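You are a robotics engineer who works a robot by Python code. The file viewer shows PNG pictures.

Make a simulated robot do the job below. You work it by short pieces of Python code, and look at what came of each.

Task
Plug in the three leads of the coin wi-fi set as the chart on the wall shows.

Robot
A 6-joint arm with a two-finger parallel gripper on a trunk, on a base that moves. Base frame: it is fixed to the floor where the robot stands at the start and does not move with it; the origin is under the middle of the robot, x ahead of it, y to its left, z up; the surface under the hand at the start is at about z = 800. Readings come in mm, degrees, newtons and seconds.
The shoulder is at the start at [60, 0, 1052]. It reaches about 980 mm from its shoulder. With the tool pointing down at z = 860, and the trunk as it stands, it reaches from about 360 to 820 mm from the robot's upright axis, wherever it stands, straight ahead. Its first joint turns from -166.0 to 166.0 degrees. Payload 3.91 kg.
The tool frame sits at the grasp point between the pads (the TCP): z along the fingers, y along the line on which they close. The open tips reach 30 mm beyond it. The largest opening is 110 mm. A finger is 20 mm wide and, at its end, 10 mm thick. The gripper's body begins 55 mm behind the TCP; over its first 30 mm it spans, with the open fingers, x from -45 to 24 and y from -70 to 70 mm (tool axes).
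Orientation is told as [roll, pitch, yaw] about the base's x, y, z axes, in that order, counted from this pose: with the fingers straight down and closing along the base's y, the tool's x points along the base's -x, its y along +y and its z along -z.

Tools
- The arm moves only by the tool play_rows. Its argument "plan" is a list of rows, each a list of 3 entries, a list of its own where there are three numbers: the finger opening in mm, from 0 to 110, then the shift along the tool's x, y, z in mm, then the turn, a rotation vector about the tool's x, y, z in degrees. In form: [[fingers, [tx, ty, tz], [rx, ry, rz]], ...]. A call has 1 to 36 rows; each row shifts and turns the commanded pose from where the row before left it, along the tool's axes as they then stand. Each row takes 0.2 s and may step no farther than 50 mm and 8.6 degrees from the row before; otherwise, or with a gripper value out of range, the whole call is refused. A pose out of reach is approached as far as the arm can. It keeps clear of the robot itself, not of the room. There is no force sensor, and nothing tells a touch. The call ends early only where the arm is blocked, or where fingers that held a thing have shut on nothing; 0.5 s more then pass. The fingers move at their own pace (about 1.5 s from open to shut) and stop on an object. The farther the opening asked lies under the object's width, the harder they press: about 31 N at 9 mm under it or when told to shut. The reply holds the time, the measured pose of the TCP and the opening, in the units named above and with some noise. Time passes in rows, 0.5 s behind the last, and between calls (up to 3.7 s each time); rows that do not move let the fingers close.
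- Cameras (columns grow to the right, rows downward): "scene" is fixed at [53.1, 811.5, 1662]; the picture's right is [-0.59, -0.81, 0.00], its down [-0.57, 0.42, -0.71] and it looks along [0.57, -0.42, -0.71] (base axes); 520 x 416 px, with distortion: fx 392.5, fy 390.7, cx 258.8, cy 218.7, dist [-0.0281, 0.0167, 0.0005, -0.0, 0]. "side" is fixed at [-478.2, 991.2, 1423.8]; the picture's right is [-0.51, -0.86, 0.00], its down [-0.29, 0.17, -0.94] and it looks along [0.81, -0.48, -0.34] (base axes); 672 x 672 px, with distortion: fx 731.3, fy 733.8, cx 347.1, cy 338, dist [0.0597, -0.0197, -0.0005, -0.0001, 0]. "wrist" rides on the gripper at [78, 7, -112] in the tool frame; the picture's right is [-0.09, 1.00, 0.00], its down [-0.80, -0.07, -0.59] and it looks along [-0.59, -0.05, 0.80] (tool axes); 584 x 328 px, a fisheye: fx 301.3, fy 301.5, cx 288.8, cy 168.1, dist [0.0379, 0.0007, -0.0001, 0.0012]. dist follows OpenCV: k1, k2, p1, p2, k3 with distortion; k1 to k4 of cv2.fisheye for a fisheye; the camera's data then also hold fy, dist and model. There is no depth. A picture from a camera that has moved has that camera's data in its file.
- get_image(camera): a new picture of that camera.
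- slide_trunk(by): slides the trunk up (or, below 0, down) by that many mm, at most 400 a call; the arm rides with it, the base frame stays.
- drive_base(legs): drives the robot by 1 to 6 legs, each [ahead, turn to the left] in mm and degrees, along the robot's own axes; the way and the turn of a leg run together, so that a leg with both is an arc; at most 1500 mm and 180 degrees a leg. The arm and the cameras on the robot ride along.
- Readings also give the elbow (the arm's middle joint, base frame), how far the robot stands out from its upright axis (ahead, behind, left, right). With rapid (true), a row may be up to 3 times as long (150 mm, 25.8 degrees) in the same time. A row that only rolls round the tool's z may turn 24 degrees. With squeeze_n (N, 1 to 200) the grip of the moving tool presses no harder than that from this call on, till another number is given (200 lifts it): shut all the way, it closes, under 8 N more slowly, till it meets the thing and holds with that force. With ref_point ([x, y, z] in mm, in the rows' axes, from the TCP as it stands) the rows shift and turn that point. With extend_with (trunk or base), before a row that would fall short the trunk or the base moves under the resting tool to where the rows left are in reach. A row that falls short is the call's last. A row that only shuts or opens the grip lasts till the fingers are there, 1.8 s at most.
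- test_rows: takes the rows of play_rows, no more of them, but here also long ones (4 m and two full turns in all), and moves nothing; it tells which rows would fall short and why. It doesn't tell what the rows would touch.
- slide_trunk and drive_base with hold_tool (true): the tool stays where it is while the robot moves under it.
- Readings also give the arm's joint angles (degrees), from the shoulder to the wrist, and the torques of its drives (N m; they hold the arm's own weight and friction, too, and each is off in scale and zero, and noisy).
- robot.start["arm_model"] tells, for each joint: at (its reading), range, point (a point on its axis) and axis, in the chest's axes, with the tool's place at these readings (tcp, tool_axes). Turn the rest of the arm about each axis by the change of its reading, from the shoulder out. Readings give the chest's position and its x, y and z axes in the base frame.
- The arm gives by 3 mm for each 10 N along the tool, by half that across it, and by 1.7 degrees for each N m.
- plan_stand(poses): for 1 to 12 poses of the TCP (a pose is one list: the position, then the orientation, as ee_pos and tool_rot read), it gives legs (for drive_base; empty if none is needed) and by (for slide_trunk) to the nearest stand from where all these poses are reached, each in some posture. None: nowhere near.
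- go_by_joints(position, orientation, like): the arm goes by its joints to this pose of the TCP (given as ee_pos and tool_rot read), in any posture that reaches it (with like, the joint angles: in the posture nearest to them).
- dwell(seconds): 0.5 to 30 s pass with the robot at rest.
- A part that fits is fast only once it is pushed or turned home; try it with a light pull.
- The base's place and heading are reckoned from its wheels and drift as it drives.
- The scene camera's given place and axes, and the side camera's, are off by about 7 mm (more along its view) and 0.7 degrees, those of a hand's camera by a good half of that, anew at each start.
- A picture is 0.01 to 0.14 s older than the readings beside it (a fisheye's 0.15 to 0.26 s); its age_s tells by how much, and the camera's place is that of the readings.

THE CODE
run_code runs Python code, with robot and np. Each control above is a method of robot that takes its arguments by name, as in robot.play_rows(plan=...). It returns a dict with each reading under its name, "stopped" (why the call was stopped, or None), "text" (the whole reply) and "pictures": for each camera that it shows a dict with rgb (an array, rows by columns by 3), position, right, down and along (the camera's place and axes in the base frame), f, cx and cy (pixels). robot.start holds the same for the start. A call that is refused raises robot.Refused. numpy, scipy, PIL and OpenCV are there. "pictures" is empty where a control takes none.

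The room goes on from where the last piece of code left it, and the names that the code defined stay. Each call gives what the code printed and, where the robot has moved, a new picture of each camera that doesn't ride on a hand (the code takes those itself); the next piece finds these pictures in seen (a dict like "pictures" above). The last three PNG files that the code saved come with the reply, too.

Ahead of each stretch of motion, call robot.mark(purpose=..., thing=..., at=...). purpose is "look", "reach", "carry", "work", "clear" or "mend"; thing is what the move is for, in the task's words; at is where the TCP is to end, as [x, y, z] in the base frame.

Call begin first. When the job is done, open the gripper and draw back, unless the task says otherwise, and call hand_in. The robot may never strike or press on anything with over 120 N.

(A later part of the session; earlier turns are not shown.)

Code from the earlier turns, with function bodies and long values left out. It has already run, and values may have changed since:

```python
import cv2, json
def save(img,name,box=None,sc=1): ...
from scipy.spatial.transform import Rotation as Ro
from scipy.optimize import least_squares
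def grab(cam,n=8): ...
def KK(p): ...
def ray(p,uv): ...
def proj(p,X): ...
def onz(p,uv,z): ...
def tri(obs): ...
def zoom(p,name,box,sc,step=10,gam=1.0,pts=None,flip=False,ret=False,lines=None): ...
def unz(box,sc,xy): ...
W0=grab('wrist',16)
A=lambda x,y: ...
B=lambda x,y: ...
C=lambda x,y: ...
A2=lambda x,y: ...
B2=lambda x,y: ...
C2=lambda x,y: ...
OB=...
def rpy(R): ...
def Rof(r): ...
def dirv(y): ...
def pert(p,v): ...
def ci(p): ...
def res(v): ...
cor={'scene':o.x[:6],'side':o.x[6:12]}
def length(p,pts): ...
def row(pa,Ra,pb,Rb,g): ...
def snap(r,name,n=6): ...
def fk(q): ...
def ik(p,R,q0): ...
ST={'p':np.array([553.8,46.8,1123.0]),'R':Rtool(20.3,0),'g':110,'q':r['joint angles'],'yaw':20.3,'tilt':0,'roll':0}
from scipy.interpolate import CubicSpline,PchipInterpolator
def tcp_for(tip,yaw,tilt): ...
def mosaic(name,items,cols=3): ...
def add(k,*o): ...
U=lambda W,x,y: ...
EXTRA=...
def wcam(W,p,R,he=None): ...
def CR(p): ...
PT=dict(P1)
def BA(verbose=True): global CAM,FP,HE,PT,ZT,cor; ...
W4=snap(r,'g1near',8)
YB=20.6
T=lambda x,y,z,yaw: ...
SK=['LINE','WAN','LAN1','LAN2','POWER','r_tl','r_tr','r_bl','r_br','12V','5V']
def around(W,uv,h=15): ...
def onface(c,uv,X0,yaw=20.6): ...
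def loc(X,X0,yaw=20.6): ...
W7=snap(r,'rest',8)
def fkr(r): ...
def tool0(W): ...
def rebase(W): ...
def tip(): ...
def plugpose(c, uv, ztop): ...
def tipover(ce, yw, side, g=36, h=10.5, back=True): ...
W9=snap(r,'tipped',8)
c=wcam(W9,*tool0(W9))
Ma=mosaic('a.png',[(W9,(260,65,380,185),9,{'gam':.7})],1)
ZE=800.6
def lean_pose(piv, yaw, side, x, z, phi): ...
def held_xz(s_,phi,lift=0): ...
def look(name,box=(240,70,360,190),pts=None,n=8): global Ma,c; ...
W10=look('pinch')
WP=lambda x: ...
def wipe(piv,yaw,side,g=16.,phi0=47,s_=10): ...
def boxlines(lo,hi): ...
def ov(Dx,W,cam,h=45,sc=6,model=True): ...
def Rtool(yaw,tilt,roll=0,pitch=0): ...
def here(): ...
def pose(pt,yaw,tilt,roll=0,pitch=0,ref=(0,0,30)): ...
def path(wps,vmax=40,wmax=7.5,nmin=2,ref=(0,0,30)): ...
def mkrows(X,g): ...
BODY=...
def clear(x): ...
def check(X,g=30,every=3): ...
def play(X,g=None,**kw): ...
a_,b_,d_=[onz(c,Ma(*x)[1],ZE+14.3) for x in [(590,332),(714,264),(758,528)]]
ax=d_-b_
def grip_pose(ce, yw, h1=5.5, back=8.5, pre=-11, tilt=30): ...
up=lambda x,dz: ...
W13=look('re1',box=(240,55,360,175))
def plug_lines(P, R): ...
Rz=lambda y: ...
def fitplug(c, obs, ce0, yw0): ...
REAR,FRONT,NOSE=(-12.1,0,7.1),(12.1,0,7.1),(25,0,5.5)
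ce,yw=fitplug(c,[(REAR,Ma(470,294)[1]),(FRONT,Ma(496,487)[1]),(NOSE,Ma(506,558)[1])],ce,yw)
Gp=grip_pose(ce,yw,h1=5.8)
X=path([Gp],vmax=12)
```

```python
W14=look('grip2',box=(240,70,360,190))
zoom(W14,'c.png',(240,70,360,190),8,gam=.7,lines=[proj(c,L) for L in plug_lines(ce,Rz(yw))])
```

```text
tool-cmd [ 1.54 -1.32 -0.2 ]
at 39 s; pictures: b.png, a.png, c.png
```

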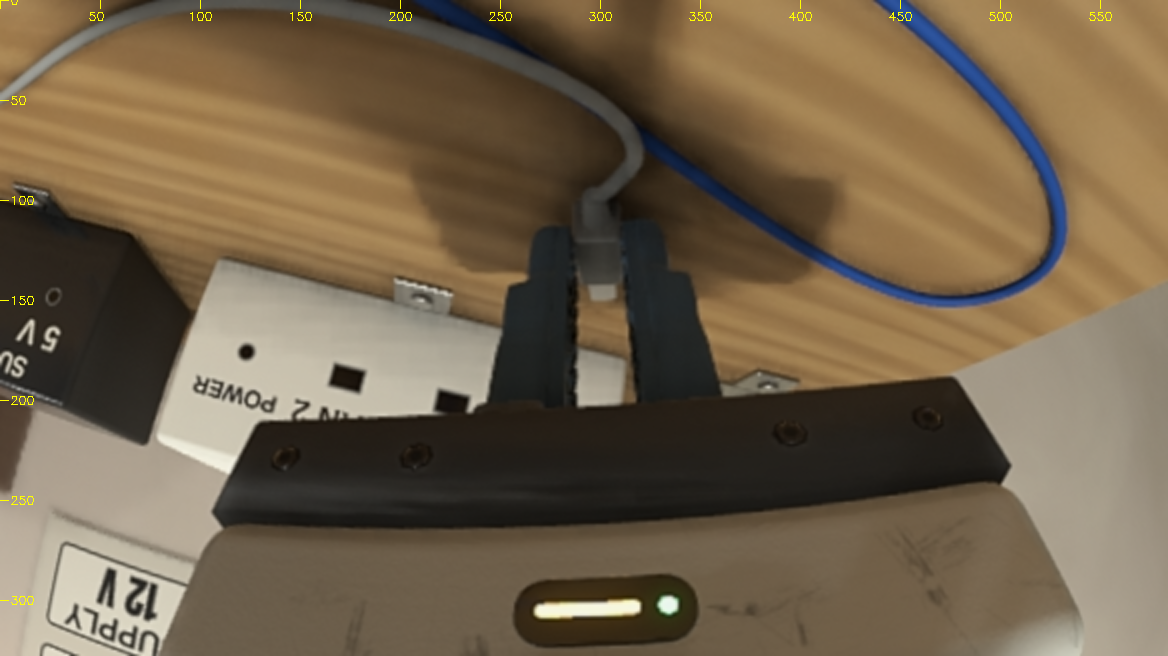

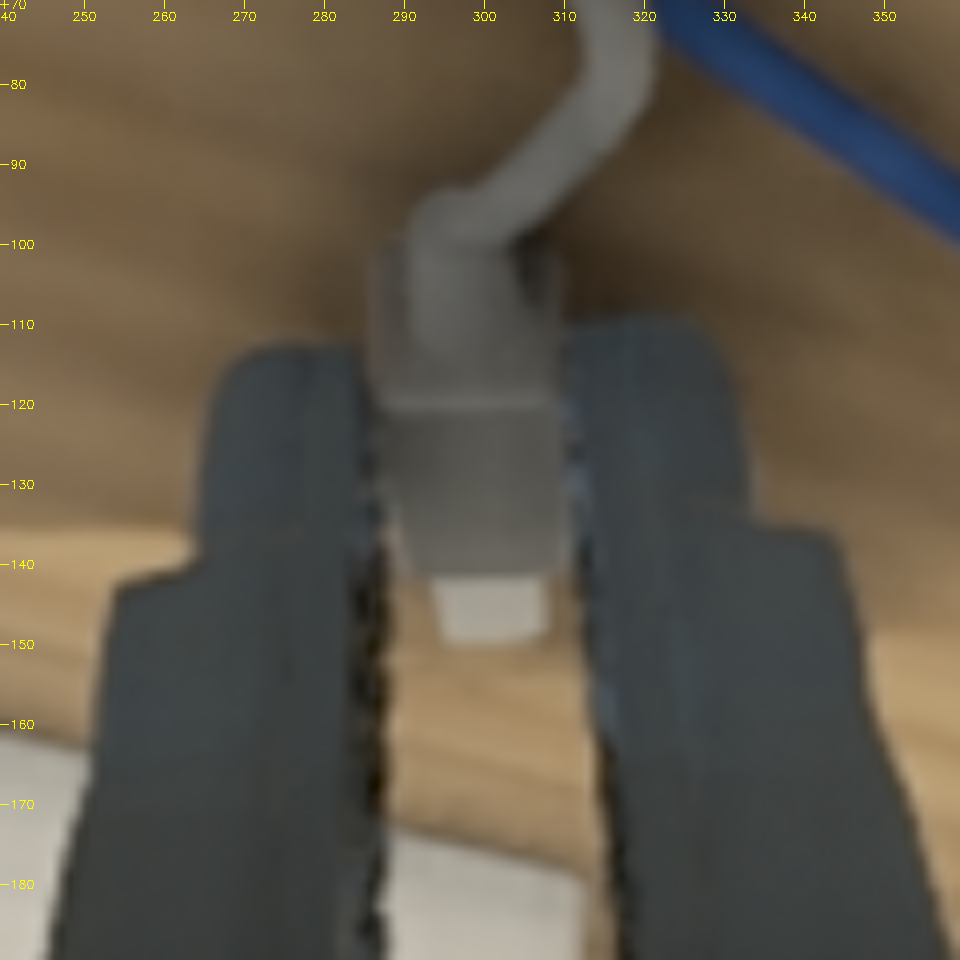

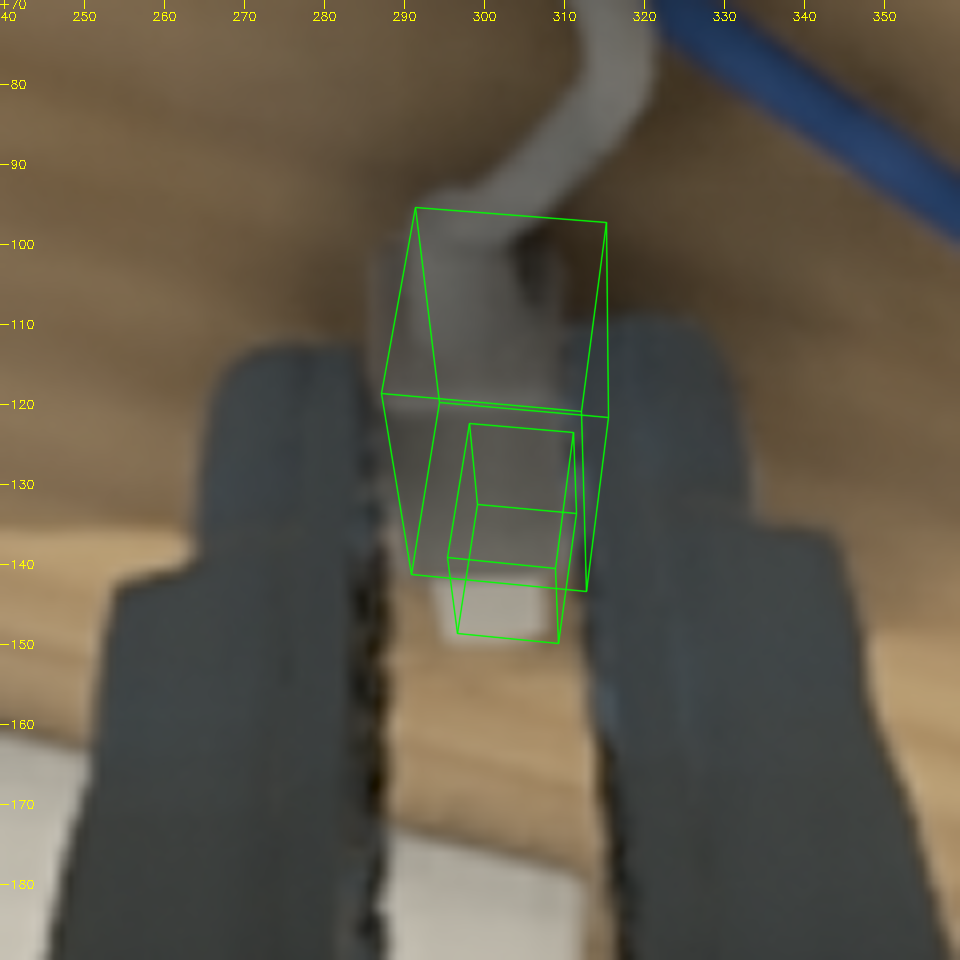

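```python
ST['p']=ST['p']+0.85*(c['tp']-ST['p'])
def blob(W,uv,h=14,show=False):
    # centroid of the dark socket mouth near uv
    u,v=int(round(uv[0])),int(round(uv[1]));g=W['img'][v-h:v+h+1,u-h:u+h+1].mean(2)
    G=cv2.resize(g,None,fx=8,fy=8,interpolation=cv2.INTER_CUBIC)
    lo=np.percentile(g[h-4:h+5,h-4:h+5],15);hi=np.percentile(g,70);m=(G<(lo+hi)/2).astype(np.uint8)
    n,lab,st,cen=cv2.connectedComponentsWithStats(m)
    k=1+np.argmin(np.linalg.norm(cen[1:]-G.shape[0]/2,axis=1)+1000*(st[1:,4]<300))
    o=(cen[k]+.5)/8-.5+[u-h,v-h]
    if show: print(o.round(2),'off',(o-uv).round(1),'size',st[k,2:4]/8)
    return o
for W,ks in [(W13,['WAN','LAN2','POWER']),(W14,['LAN2','POWER']),(W10,['POWER'])]:
    for k in ks: add(k,(W,blob(W,proj(W['c'],PT[k]),show=True)))
g={'gam':.7}
it=[(W13,'5V'),(W13,'r_bl'),(W13,'r_br'),(W13,'r_tr'),(W14,'5V'),(W14,'r_bl'),(W14,'r_br'),(W14,'r_tr'),(W10,'rt_r'),(W10,'rt_l'),(W10,'r_br'),(W10,'r_tr'),(W13,'ot_l'),(W14,'ot_l'),(W13,'rt_r'),(W14,'rt_r')]
Mb=mosaic('b.png',[(W,around(W,proj(W['c'],PT[k])),10,g) for W,k in it],4)
def inhand(obs,P0_,R0_,sp=.6,sr=(1.5,4,8)):
    ct=wcam(W0,np.zeros(3),np.eye(3))
    def f(v):
        R=R0_@Ro.from_rotvec(np.radians(v[3:])).as_matrix()
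        return np.r_[np.concatenate([(proj(ct,P0_+v[:3]+R@np.array(P))-uv)/.3 for P,uv in obs]),v[:3]/[sp,2,sp],v[3:]/[sr[2],sr[0],sr[1]]]
    o=least_squares(f,np.zeros(6));print('in hand',o.x.round(2),(o.fun[:-6]*.3).round(1))
    return P0_+o.x[:3],R0_@Ro.from_rotvec(np.radians(o.x[3:])).as_matrix()
RAL=Rtool(0,30).T
Pp=c['tR'].T@(ce-c['tp']);Pp[1]=0;print(Pp)
PL,PR=inhand([((-12.1,-6.4,7.1),Ma(369,402)[1]),((-12.1,6.4,7.1),Ma(562,399)[1]),(FRONT,Ma(486,577)[1]),(NOSE,Ma(496,644)[1]),((-22.5,0,0),Ma(458,226)[1])],Pp,RAL)
print(PL,PL+25*PR[:,0])
```

```text
[282.7  194.84] off [1.9 2.6] size [16. 13.]
[180.48 172.37] off [0.4 3.7] size [17.25  13.375]
[131.36 160.81] off [0.  4.2] size [7.625 7.375]
[173.09 188.67] off [-1.3  0.3] size [17.875 14.375]
[122.83 175.55] off [-1.   0.3] size [7.75  7.625]
[107.21 214.09] off [-0.6 -0.6] size [10.125  7.75 ]
[ 2.173  0.    33.237]
in hand [-0.48  0.56  0.43  4.43 -0.43  0.33] [-0.2  0.4  0.3  0.4  0.   0.4 -0.  -0.4 -0.1 -0.8]
[ 1.69   0.563 33.663] [-20.057   0.699  45.993]
at 39 s; pictures: b.png
```

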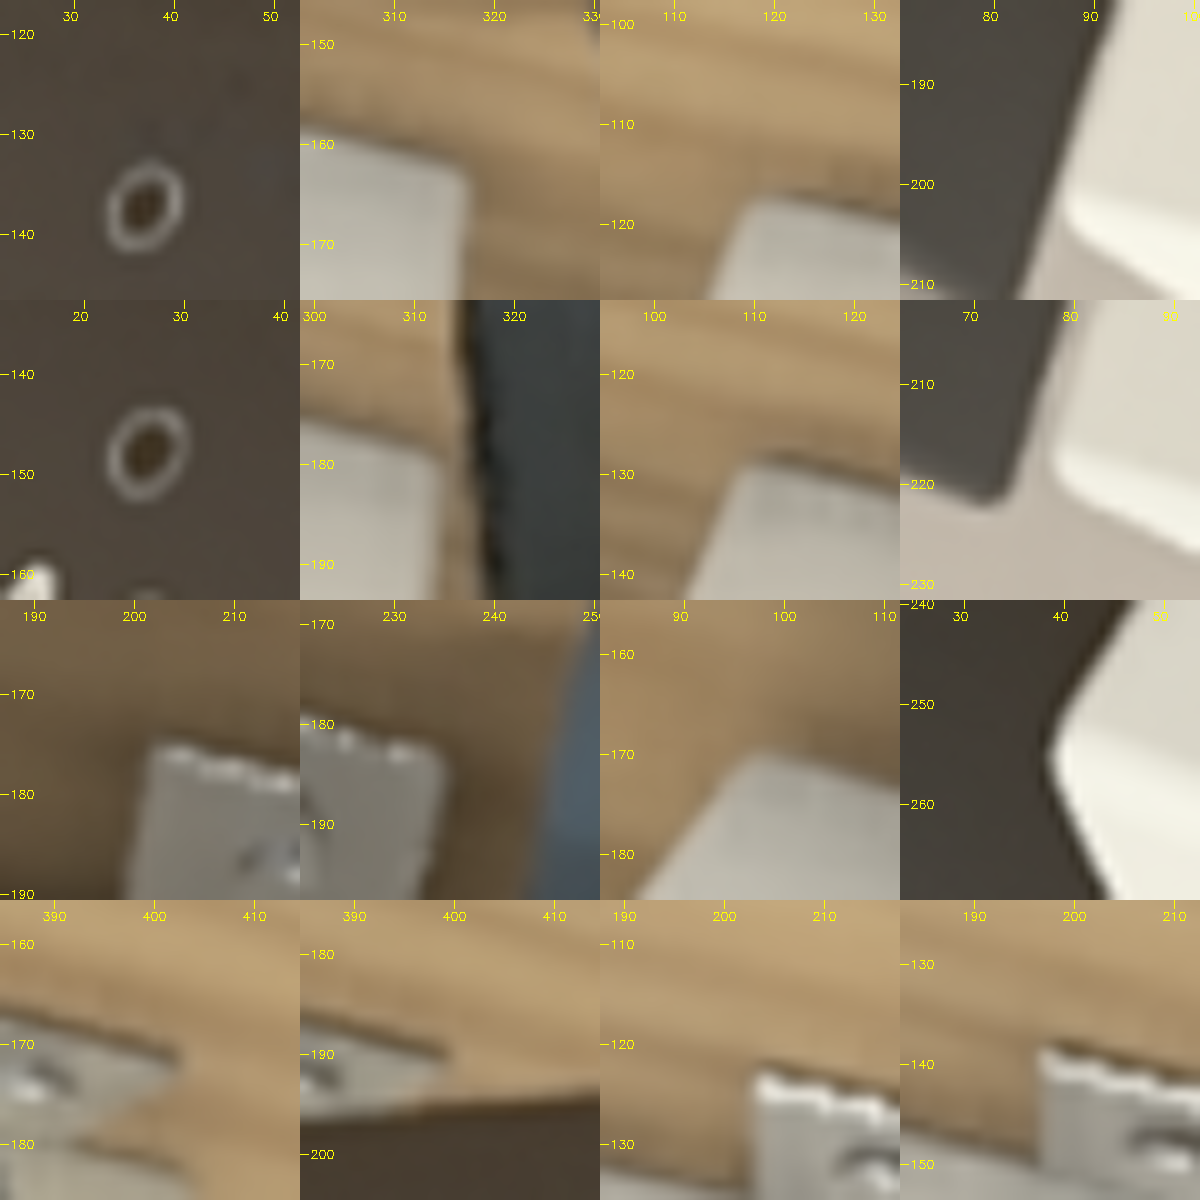

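```python
for (W,k),x in zip(it,[(145,208),(470,175),(747,193),(1066,207),(148,455),(443,460),(745,459),(1055,464),(149,742),(447,752),(751,750),(1049,755),(184,1054),(452,1053),(755,1072),(1040,1048)]): add(k,Mb(*x))
W13['loose']=3;W10['loose']=1.5;W7['loose']=1.5
EXTRA.append(lambda X,zt:np.r_[(X['WAN']+X['LAN2']-2*X['LAN1'])/.3,(X['LAN1']+X['POWER']-2*X['LAN2'])/.3])
BA()
for k in ['LINE','WAN','LAN1','LAN2','POWER','5V','12V','NET','r_bl','r_br','o_bl','rt_r','ot_l']:print(k,PT[k],loc(PT[k],PT['WAN']))
c13=CAM[id(W13)];c14=CAM[id(W14)]
M13=lambda x,y:unz((240,55),8,(x,y))
ce,yw=fitplug(c13,[(REAR,M13(470,294)),(FRONT,M13(496,487)),(NOSE,M13(506,558))],ce,yw)
Pp=c14['tR'].T@(ce-c14['tp']);print(Pp,c14['tp']-ST['p']);Pp[1]=0
GOBS=[((-12.1,-6.4,7.1),Ma(369,402)[1]),((-12.1,6.4,7.1),Ma(562,399)[1]),(FRONT,Ma(486,577)[1]),(NOSE,Ma(496,644)[1]),((-22.5,0,0),Ma(458,226)[1])]
PL,PR=inhand(GOBS,Pp,RAL);print(PL,PL+25*PR[:,0])
```

```text
HE [ 4.225 -3.518 -6.977  0.528 -0.371  0.213  0.107] sd [0.548 0.306 0.87  0.091 0.135 0.087 0.205] 
ZT 800.9347607093691 0.7880782664335494 finger [ 9.489 30.088  0.869] rms 0.5008861130874277
pass [ 0.33  0.8  -0.84 -0.1   0.    0.13] err 0.26 []
start [ 0.05  1.36 -0.29 -0.01  0.01  0.13] err 0.36 []
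re1 [ 2.05 -0.48 -1.96  0.5   0.34 -0.49] err 0.28 []
grip2 [-0.24  0.3  -0.01  0.01  0.   -0.  ] err 0.24 []
pinch [ 0.04  0.2   0.38 -0.01 -0.04  0.01] err 0.28 []
W0 [ 1.11 -1.76  0.19  0.03 -0.04  0.15] err 0.39 [('c_trb', 1.1)]
mid [-0.11 -0.51 -0.31 -0.08 -0.06  0.17] err 0.35 [('b1', 1.0)]
rest [-0.1  -0.35  1.25 -0.06 -0.08  0.04] err 0.24 []
hover2 [ 0.23 -0.37  0.1  -0.05  0.04 -0.19] err 0.33 []
g1near [-0.33 -0.78 -0.15 -0.01 -0.01  0.03] err 0.25 []
LINE [573.43  741.885 838.724] [ 0.189 93.85  -0.248]
WAN [606.273 653.97  838.973] [0. 0. 0.]
LAN1 [621.709 612.795 838.983] [ -0.038 -43.973   0.011]
LAN2 [637.136 571.592 838.989] [ -0.094 -87.97    0.017]
POWER [652.539 530.364 838.96 ] [  -0.182 -131.98    -0.013]
5V [687.175 436.895 839.106] [  -0.646 -231.66     0.133]
12V [704.865 391.799 838.779] [   0.046 -280.096   -0.194]
NET [752.579 264.774 838.88 ] [   0.016 -415.787   -0.093]
r_bl [597.667 680.306 801.693] [  1.21  27.68 -37.28]
r_br [663.595 504.758 801.36 ] [   1.158 -159.84   -37.613]
o_bl [565.344 769.428 800.855] [  2.311 122.476 -38.117]
rt_r [614.642 573.708 800.422] [-20.405 -78.074 -38.55 ]
ot_l [549.306 744.773 800.569] [-21.376 105.04  -38.404]
plug [518.01 602.65  40.76] [ 0.1 -0.1 -0.2  0.1  0.1 -0. ]
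[ 3.782  1.078 32.578] [-0.007  0.099 -0.04 ]
in hand [-1.48  0.59  0.02  4.42 -0.14  0.29] [-0.3  0.4  0.4  0.5  0.   0.4 -0.  -0.5 -0.1 -1. ]
[ 2.305  0.587 32.598] [-19.379   0.712  45.04 ]
at 39 s; pictures: none, as the robot has not moved
```

```python
ZE=800.9
NP=PL+25*PR[:,0]
def ins(k,depth,lat=0,ver=0,roll=79,pitch=4,yaw=0,tilt=30):
    return pose(PT[k]+dirv(YB)*depth+dirv(YB+90)*lat+[0,0,ver],YB+yaw,tilt,roll,pitch,ref=NP)
for ro,pi in [(79,4),(78,3),(80,5),(81,6),(78,4),(77,2),(83,9)]:
    x=ins('LINE',12.5,roll=ro,pitch=pi);Rp=Rz(YB).T@Rtool(*x[3:])@PR
    print(ro,pi,clear(x),Ro.from_matrix(Rp).as_euler('xyz',degrees=True).round(1))
X=path([pose(tip()+[-8,5,32],38,30,0),ins('LINE',-100,-25,32,50,3),ins('LINE',-70,0,22,76,4),ins('LINE',-30,0,10,79,4)],vmax=25);check(X,0,2)
q=ST['q']
for x in X:q,e=ik(x[:3],Rtool(*x[3:]),q)
for k in ['LINE','WAN','LAN2','NET']:
    x=ins(k,12.5);print(k,ik(x[:3],Rtool(*x[3:]),q))
```

```text
79 4 (np.float64(2.7), 20, 15) [83.4  3.7 -0.1]
78 3 (np.float64(2.5), 21, 16) [82.4  2.7 -0.1]
80 5 (np.float64(3.0), 19, 15) [84.4  4.7 -0.1]
81 6 (np.float64(2.7), 18, 14) [85.4  5.7 -0.1]
78 4 (np.float64(4.0), 24, 15) [82.4  3.7 -0.1]
77 2 (np.float64(2.2), 23, 16) [81.4  1.7 -0.1]
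83 9 (np.float64(2.1), 18, 13) [87.4  8.7 -0.1]
0 [504.8 597.2 842.7  41.1  30.  -10.    0. ] [-39.  34.   0.  93. -36.  31.  43.] 0.0 clear 67.5 151 106
2 [499.5 599.5 871.1  37.8  30.    0.5   0. ] [-37.  31.   0.  94. -20.  28.  35.] 0.0 clear 104.9 182 106
4 [488.2 609.6 883.3  32.3  30.   13.8   0.6] [-36.  29.   0.  95.  -1.  23.  29.] 0.0 clear 104.6 190 110
6 [475.4 623.2 889.8  26.7  30.   26.9   1.5] [-35.  28.   0.  98.  22.  17.  17.] 0.0 clear 97.5 184 118
8 [464.2 638.  892.3  22.1  30.   40.3   2.4] [-35.  28.   0. 102.  70.  13. -19.] 0.0 clear 85.8 165 126
10 [461.8 652.6 889.2  20.6  30.   54.4   3.2] [-34.  30.   0. 105. 118.  22. -59.] 0.0 clear 67.8 131 124
12 [470.5 666.2 878.8  20.6  30.   68.7   3.8] [-32.  35.   0. 105. 134.  37. -68.] 0.0 clear 43.7 83 111
14 [501.4 685.9 861.9  20.6  30.   78.4   4. ] [-30.  43.   0. 100. 138.  47. -67.] 0.0 clear 18.7 38 76
16 [519.1 690.6 856.3  20.6  30.   79.    4. ] [-29.  45.   0.  96. 136.  47. -66.] 0.0 clear 12.7 30 58
every row is in reach
LINE (array([-27.199,  49.685,   0.   ,  87.741, 130.988,  45.494, -60.611]), np.float64(6.155253789035391e-13))
WAN (array([-18.778,  45.866,   0.   ,  96.087, 124.751,  52.566, -60.905]), np.float64(9.458201190299065e-13))
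LAN2 (array([-10.049,  43.784,   0.   , 100.722, 117.396,  58.354, -60.28 ]), np.float64(2.707242022887865e-13))
NET (array([ 23.114,  47.866,   0.   ,  91.698,  87.24 ,  77.149, -50.632]), np.float64(2.8950941259721e-13))
at 39 s; pictures: scene, side
```

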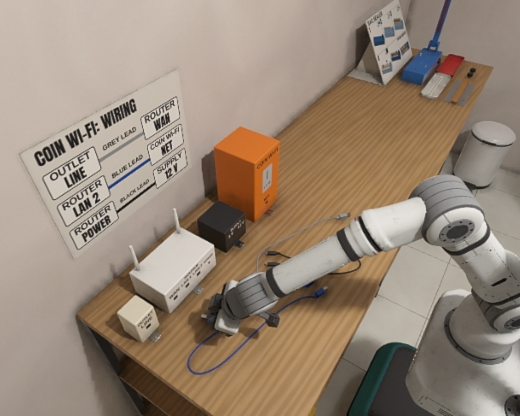

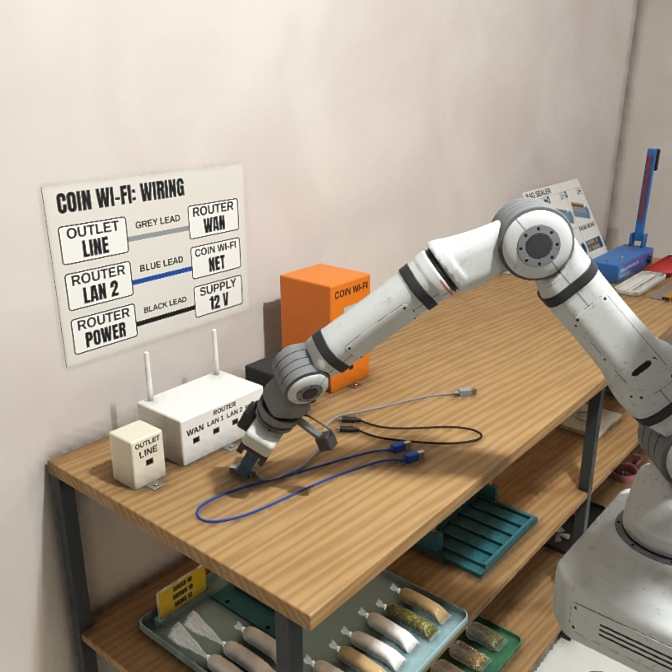

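```python
robot.mark(purpose='carry',thing='grey lead, first plug, to OUTLET LINE',at=[float(v) for v in ins('LINE',0)[:3].round()])
X=path([pose(tip()+[-8,5,32],38,28,0),ins('LINE',-100,-25,32,50,3,tilt=22),ins('LINE',-70,0,24,75,4),ins('LINE',-30,0,10,79,4)],vmax=20,wmax=7)
r=play(X,0)
```

```text
t 43.5 stopped None rows 18 open 12.0 cmd [519.14 690.59 856.35  20.6   30.    79.     4.  ] 
 meas-cmd [-0.84 -0.39 -0.05] [-0.24  0.23  0.1 ] fk-cmd [-1.25  0.35 -1.45] 
 q [-29.2, 44.8, 0.0, 96.4, 135.6, 47.0, -65.2] tq [0.92, -25.68, -0.52, -5.83, 0.55, 0.94, -0.12] chest z 904.0
at 43 s; pictures: scene, side
```

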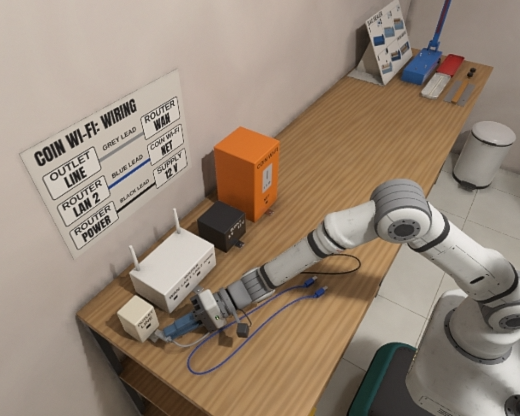

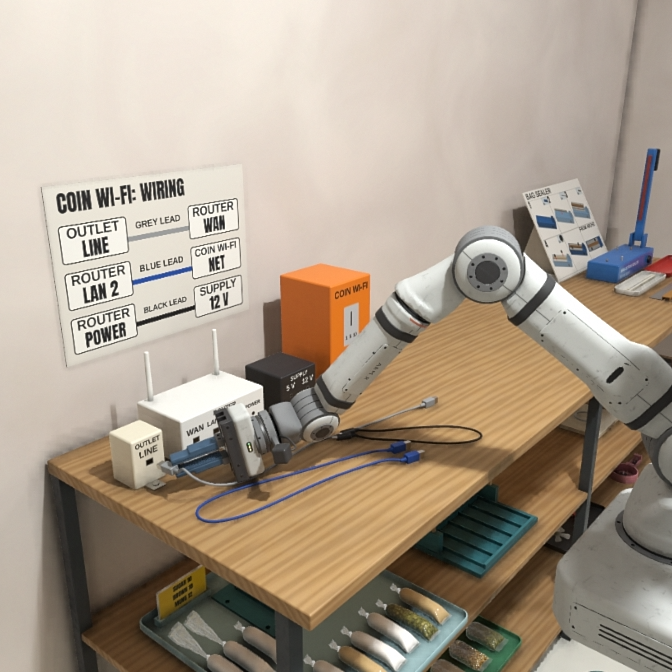

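```python
W15=look('preLINE',box=(240,90,360,210),pts=SK+['ot_r','ot_l','o_bl','rt_l','rt_r'])
D=grab('side',8);zoom(D,'c.png',(100,360,400,540),4)
```

```text
tool-cmd [-1.09  0.11 -1.02]
at 43 s; pictures: b.png, a.png, c.png
```

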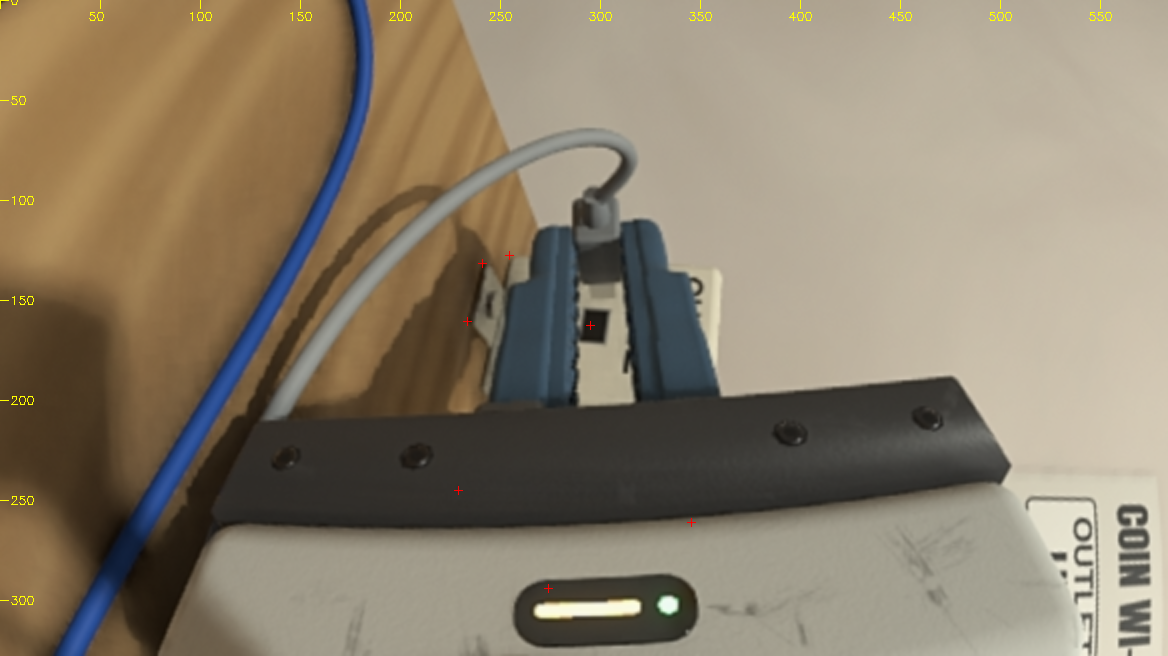

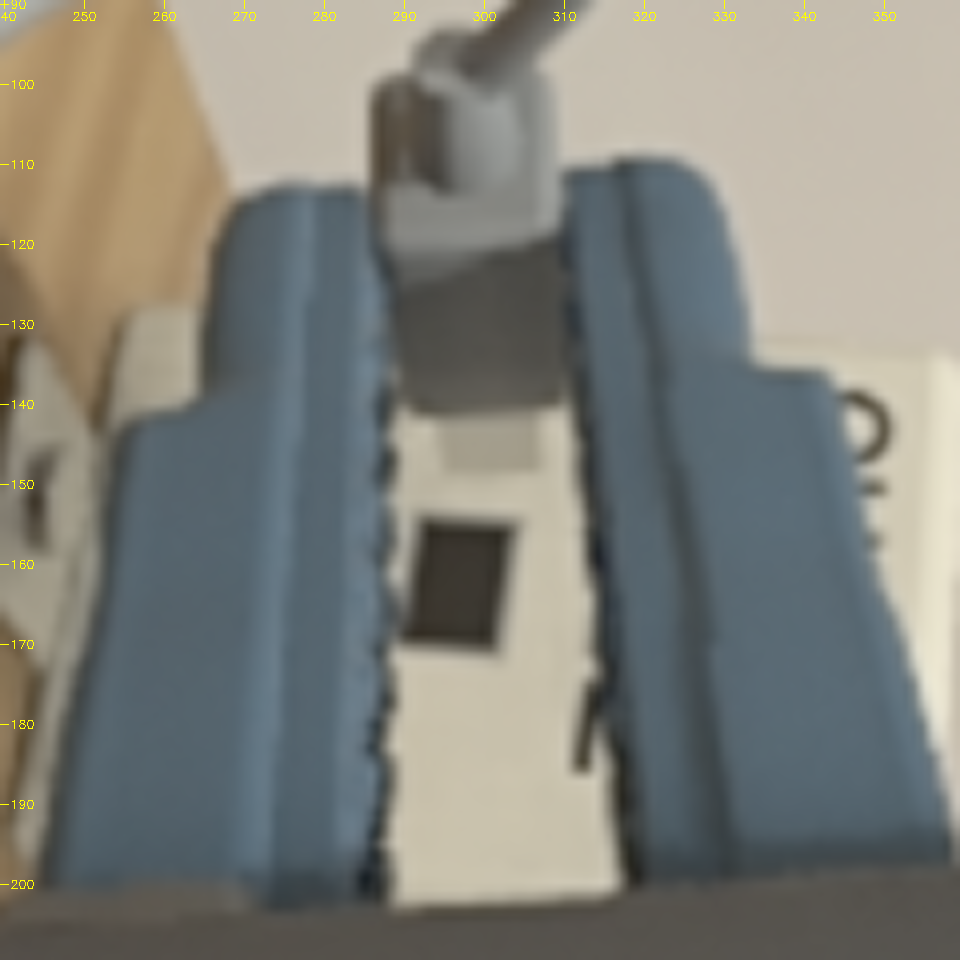

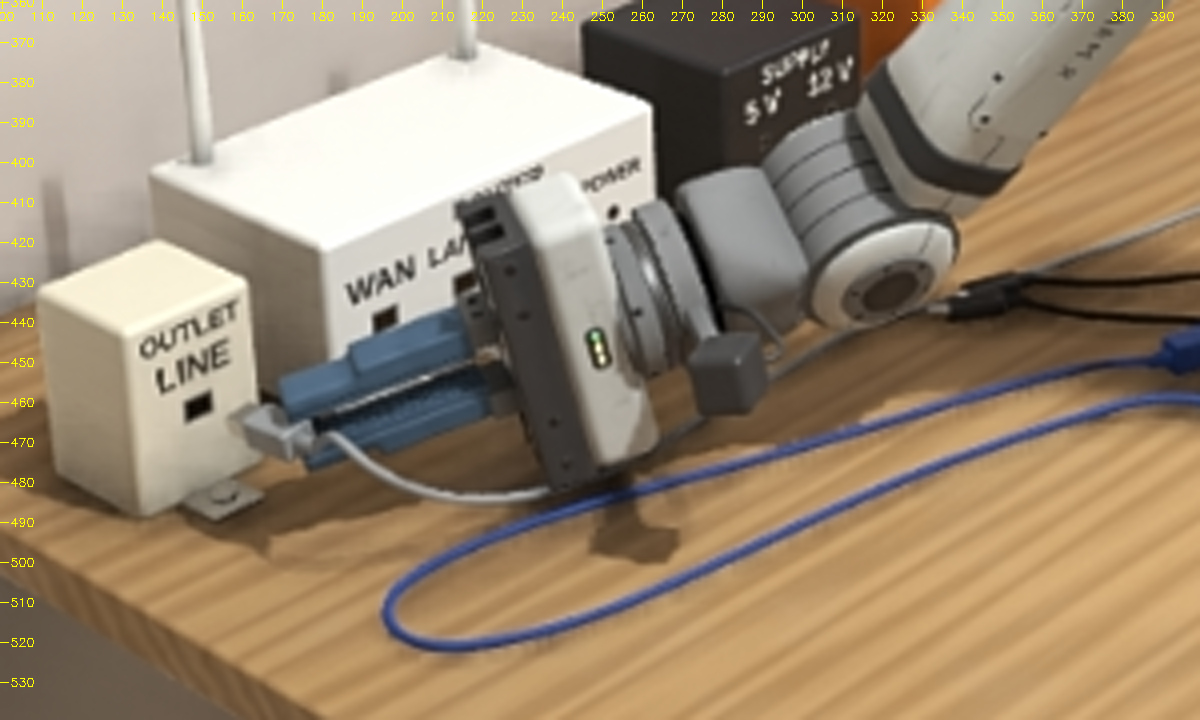

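```python
add('LINE',(W15,blob(W15,(296.5,162.5),h=10,show=True)));print(Ma(460,586)[1])
Mb=mosaic('a.png',[(W15,(225,118,275,178),10,{'gam':.7}),(W15,(275,88,325,178),10,{'gam':.7})],2)
for uv in [(135,208),(160,170)]: print(loc(onz(c,uv,ZE+3),PT['LINE']))
Dc=pert(D,cor['side'])
for xy in [(545,492),(665,440),(700,418),(790,370),(900,320)]: print(loc(onz(Dc,unz((100,360),4,xy),ZE+2.3),PT['LINE']).round())
for d in [-30,-12,12]:
    x=ins('LINE',d);R=Rtool(*x[3:]);print(d,[loc(x[:3]+R@b,PT['LINE']).round() for b in [(24,-54,-55),(24,-54,-75),(24,-52,-100),(-24,-54,-55)]])
```

```text
[295.62 163.19] off [-0.9  0.7] size [18.25 18.25]
[297.062 162.812]
[-107.637  -71.223  -34.824]
[-99.451 -52.221 -34.824]
[-109.  -82.  -36.]
[-117. -141.  -36.]
[-116. -163.  -36.]
[-117. -217.  -36.]
[-124. -282.  -36.]
-30 [array([-120.,  -74.,  -35.]), array([-130.,  -91.,  -31.]), array([-142., -112.,  -24.]), array([-78., -98., -33.])]
-12 [array([-102.,  -74.,  -35.]), array([-112.,  -91.,  -31.]), array([-124., -112.,  -24.]), array([-60., -98., -33.])]
12 [array([-78., -74., -35.]), array([-88., -91., -31.]), array([-100., -112.,  -24.]), array([-36., -98., -33.])]
at 43 s; pictures: a.png
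```

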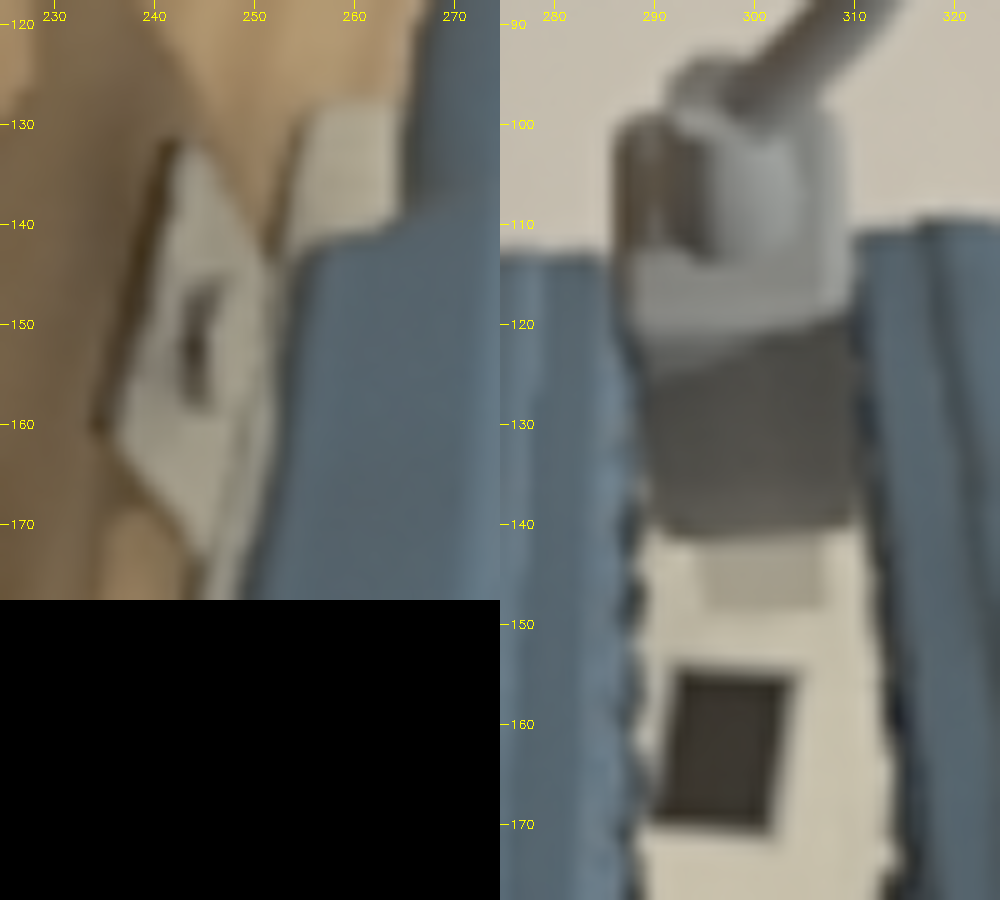

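```python
OB['LINE'].pop();add('LINE',Mb(725,750));add('ot_l',Mb(165,139));add('ot_r',Mb(92,430));add('o_bl',Mb(303,103))
W15['loose']=2
BA(False);c15=CAM[id(W15)];print(c15['tp']-ST['p'],np.degrees(Ro.from_matrix(c15['tR']@ST['R'].T).as_rotvec()),PT['LINE'])
c9=wcam(W9,*tool0(W9));M9=lambda x,y:unz((260,65),9,(x,y))
o9=onz(c9,M9(526,410),ZE+14.6)
for n,xy,z in [('front',(545,734),14.6),('taper',(546,860),13.35),('tip',(546,881),12.4),('boot',(520,218),10.5)]: print(n,(onz(c9,M9(*xy),ZE+z)-o9)@dirv(43.8))
print('nose w',np.linalg.norm(onz(c9,M9(482,800),ZE+13.3)-onz(c9,M9(610,795),ZE+13.3)),'tip w',np.linalg.norm(onz(c9,M9(510,880),ZE+12.4)-onz(c9,M9(582,878),ZE+12.4)))
M10=lambda x,y:unz((240,70),8,(x,y));c10=CAM[id(W10)]
o9=onz(c10,M10(462,312),ZE+14.6)
for n,xy,z in [('front',(488,615),14.6),('taper',(496,738),13.35),('tip',(496,757),12.4),('boot',(450,133),10.5)]: print(n,(onz(c10,M10(*xy),ZE+z)-o9)@dirv(43.8))
for cc,Mx,xs,y_ in [(CAM[id(W13)],M13,[(470,294),(496,487),(506,551),(506,562)],40.8),(CAM[id(W4)],lambda x,y:unz((245,55),8,(x,y)),[(410,396),(425,580),(432,640),(432,649)],165.7)]:
    o9=onz(cc,Mx(*xs[0]),ZE+14.6);print([(onz(cc,Mx(*xy),ZE+z)-o9)@dirv(y_) for xy,z in zip(xs[1:],[14.6,13.35,13.35])])
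print([loc(onface(c15,Mb(*x)[1],PT['LINE']),PT['LINE'])[1:].round(1) for x in [(675,664),(802,671),(775,838),(649,826)]])
```

```text
HE [ 4.205 -3.519 -6.968  0.53  -0.372  0.212  0.095] sd [0.542 0.301 0.826 0.091 0.132 0.085 0.204] 
ZT 801.0117809522369 0.7501725627883808 finger [ 9.485 30.065  0.865] rms 0.502762697099918
[-0.846  0.637 -1.848] [-0.222  0.233  0.161] [573.204 741.65  839.428]
front 23.37530789441695
taper 34.31752260722426
tip 36.765147417691445
boot -10.803288205226282
nose w 8.545695769492566 tip w 4.941331024086457
front 23.61087244183523
taper 35.190226024577264
tip 37.61283037688662
boot -10.927876723652572
[np.float64(23.98603599464007), np.float64(35.36632709866358), np.float64(37.086288403206744)]
[np.float64(24.24069911007345), np.float64(35.78192852154748), np.float64(37.259389919945704)]
[array([ 6.6, -4.5]), array([6.8, 5. ]), array([-6.6,  4.8]), array([-6.5, -4.4])]
at 43 s; pictures: none, as the robot has not moved
```

```python
NOSE=(23.6,0,5.85)
PL,PR=inhand([(P if P!=(25,0,5.5) else NOSE,uv) for P,uv in GOBS],Pp,RAL);print(PL,PL+25.5*PR[:,0])
PL,PR=inhand([((-12.1,0,-7.1),Mb(728,107)[1]),(REAR,Mb(738,320)[1]),((12.1,-4,7.1),Mb(690,541)[1]),((12.1,4,7.1),Mb(820,531)[1]),(NOSE,Mb(764,610)[1])],PL,RAL,sr=(2,4,3));NP=PL+25.5*PR[:,0];print(PL,NP)
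print('nose now',loc(c15['tp']+c15['tR']@NP,PT['LINE']))
ST['p']=ST['p']+0.6*(c15['tp']+c15['tR']@NP-ST['p']-ST['R']@NP)
x=ins('LINE',-7,0,0.6,83,9);print(clear(x),Ro.from_matrix(Rz(YB).T@Rtool(*x[3:])@PR).as_euler('xyz',degrees=True).round(1))
X=path([ins('LINE',-16,0,6,81,7),x],vmax=8,ref=NP)
r=play(X,0)
```

```text
in hand [-1.57  0.61 -0.01  4.52 -0.49  0.37] [-0.3  0.4  0.4  0.5  0.1  0.6 -0.1 -0.7 -0.1 -1. ]
[ 2.209  0.607 32.564] [-19.985   0.763  45.12 ]
in hand [-0.01 -0.36  0.73  0.77  0.47 -0.65] [-0.1 -0.7  0.   0.3 -0.2  0.2  0.4  0.5 -0.2 -0.3]
[ 2.202  0.245 33.298] [-19.775  -0.045  46.227]
nose now [-29.532   1.798   6.213]
(np.float64(4.4), 20, 34) [83.8  9.7  0.4]
t 44.8 stopped None rows 6 open 12.0 cmd [540.52 697.4  850.    20.6   30.    83.     9.  ] 
 meas-cmd [-0.52 -0.4   1.4 ] [-0.06 -0.01 -0.15] fk-cmd [-0.18  0.41  1.01] 
 q [-27.8, 47.7, 0.0, 91.9, 133.2, 47.9, -56.8] tq [1.97, -25.64, -0.25, -5.94, 0.53, 1.11, -0.1] chest z 904.0
at 45 s; pictures: scene, side
```

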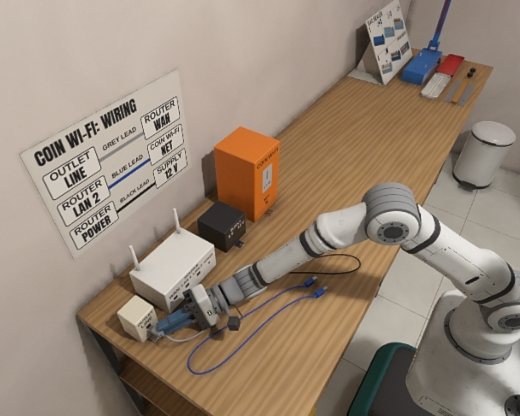

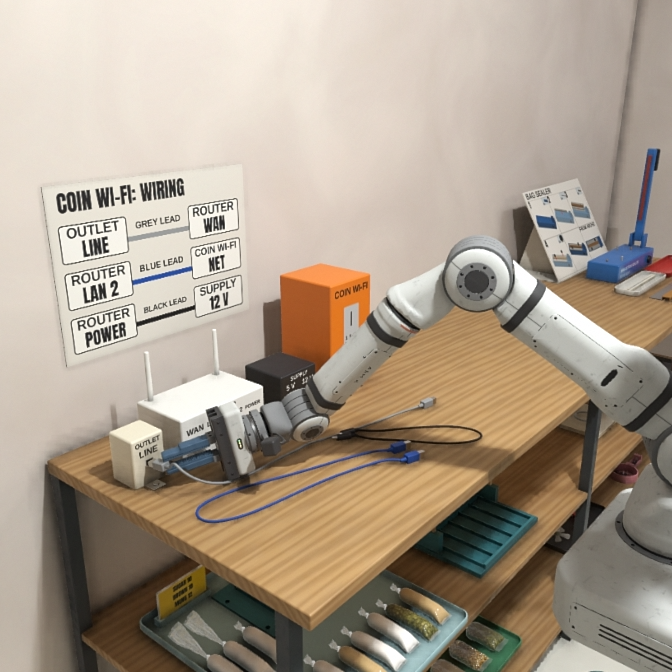

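```python
W16=look('atLINE',box=(240,90,360,210),pts=SK+['ot_r','ot_l','o_bl','rt_l','rt_r'])
Mb=mosaic('a.png',[(W16,(215,105,275,185),10,{'gam':.7}),(W16,(270,90,330,170),10,{'gam':.7})],2)
D=grab('side',8);zoom(D,'c.png',(120,400,290,510),7)
```

```text
tool-cmd [-0.49 -0.21  1.14]
at 45 s; pictures: b.png, a.png, c.png
```

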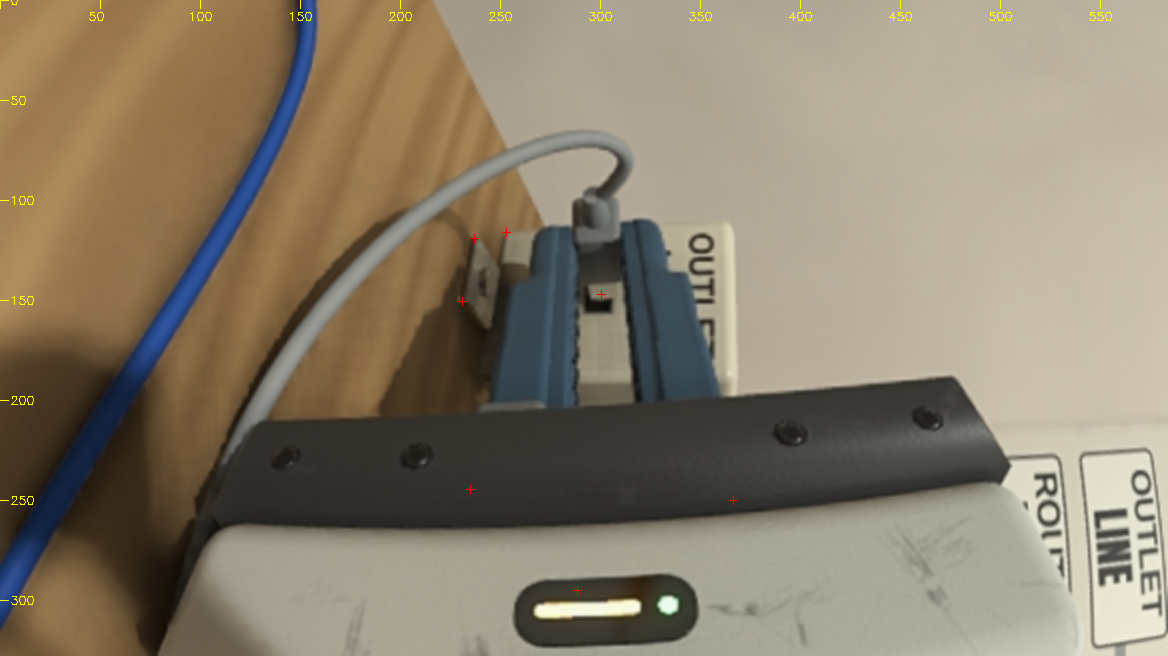

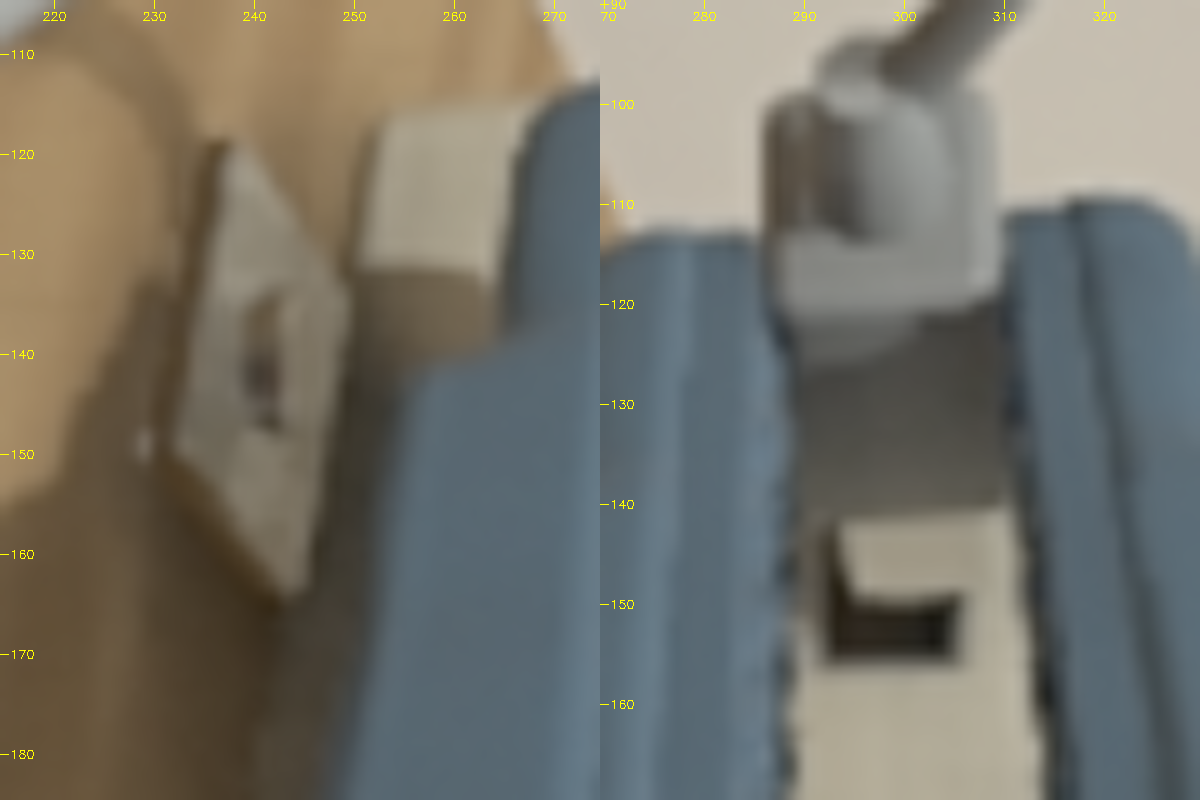

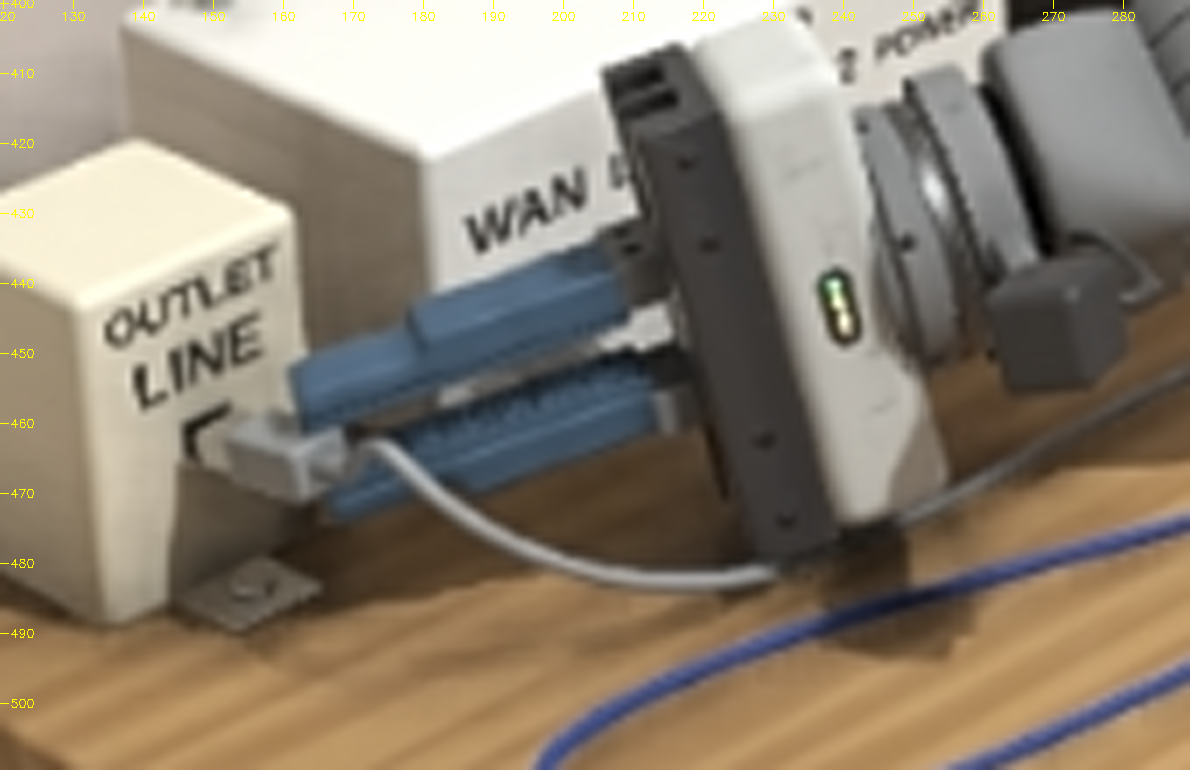

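```python
def pnp(W,obs,sp=.8,sr=.15):
    p0,R0_=tool0(W)
    def cam(v): return wcam(W,p0+v[:3],Ro.from_rotvec(np.radians(v[3:])).as_matrix()@R0_)
    def f(v):
        cc=cam(v);return np.r_[np.concatenate([(proj(cc,P)-uv)/sg for P,uv,sg in obs]),v[:3]/sp,v[3:]/sr]
    o=least_squares(f,np.zeros(6));print('pnp',o.x.round(2),o.fun[:-6].round(1));return cam(o.x)
def sp_(k,l,v): return PT[k]+dirv(YB+90)*l+[0,0,v]
def report(cc,k):
    n=loc(cc['tp']+cc['tR']@NP,PT[k]);m=loc(ST['p']+ST['R']@NP,PT[k])
    print('nose',n.round(2),'cmd',m.round(2),'ang',Ro.from_matrix(Rz(YB).T@cc['tR']@PR).as_euler('xyz',degrees=True).round(1),'low',round((cc['tp']+BODY@cc['tR'].T)[:,2].min()-ZE,1));return n
c16=pnp(W16,[(sp_('LINE',-6.7,0),Mb(888,665)[1],.15),(PT['ot_l'],Mb(211,143)[1],.7),(PT['ot_r'],Mb(152,447)[1],.7),(PT['o_bl'],Mb(372,110)[1],.7)])
PL,PR=inhand([((-12.1,0,-7.1),Mb(878,87)[1]),(REAR,Mb(888,303)[1]),((12.1,-4,7.1),Mb(840,521)[1]),((12.1,4,7.1),Mb(970,512)[1]),(NOSE,Mb(912,590)[1])],PL,PR,sr=(1,2,3));NP=PL+25.5*PR[:,0];print(PL,NP)
report(c16,'LINE')
def plug_lines(P,R):
    Ls=boxlines((-12.5,-6.5,-7.5),(12.5,6.5,7.5))+boxlines((12.5,-4,-5.85),(23.3,4,5.85))
    return [P+L@R.T for L in Ls]
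def sock_lines(k): return [np.array([sp_(k,*x) for x in [(-6.7,-4.8),(6.7,-4.8),(6.7,4.8),(-6.7,4.8),(-6.7,-4.8)]])]
Dc=pert(D,cor['side']);S=grab('scene',12);Sc=pert(S,cor['scene'])
Ls=plug_lines(c16['tp']+c16['tR']@PL,c16['tR']@PR)+sock_lines('LINE')
mosaic('c.png',[(D,(138,445,178,480),14,{'gam':.7}),(D,(138,445,178,480),14,{'gam':.7,'lines':[proj(Dc,L) for L in Ls]}),(S,(136,312,176,347),14,{'gam':.7}),(S,(136,312,176,347),14,{'gam':.7,'lines':[proj(Sc,L) for L in Ls]})],2)
```

```text
pnp [ 0.02  0.16  0.76 -0.04 -0.08  0.03] [ 0.3 -0.5 -0.3  0.2 -0.3  1.8  0.   0.5]
in hand [-0.28 -0.02  0.4   0.05  0.11 -0.11] [-0.1 -0.5  0.   0.1 -0.2  0.2  0.3  0.4 -0.1 -0.3]
[ 1.926  0.22  33.702] [-20.025  -0.116  46.675]
nose [-6.97  0.27  2.33] cmd [-6.58  0.25  0.43] ang [83.8  9.8  0.4] low 6.3
at 45 s; pictures: c.png
```

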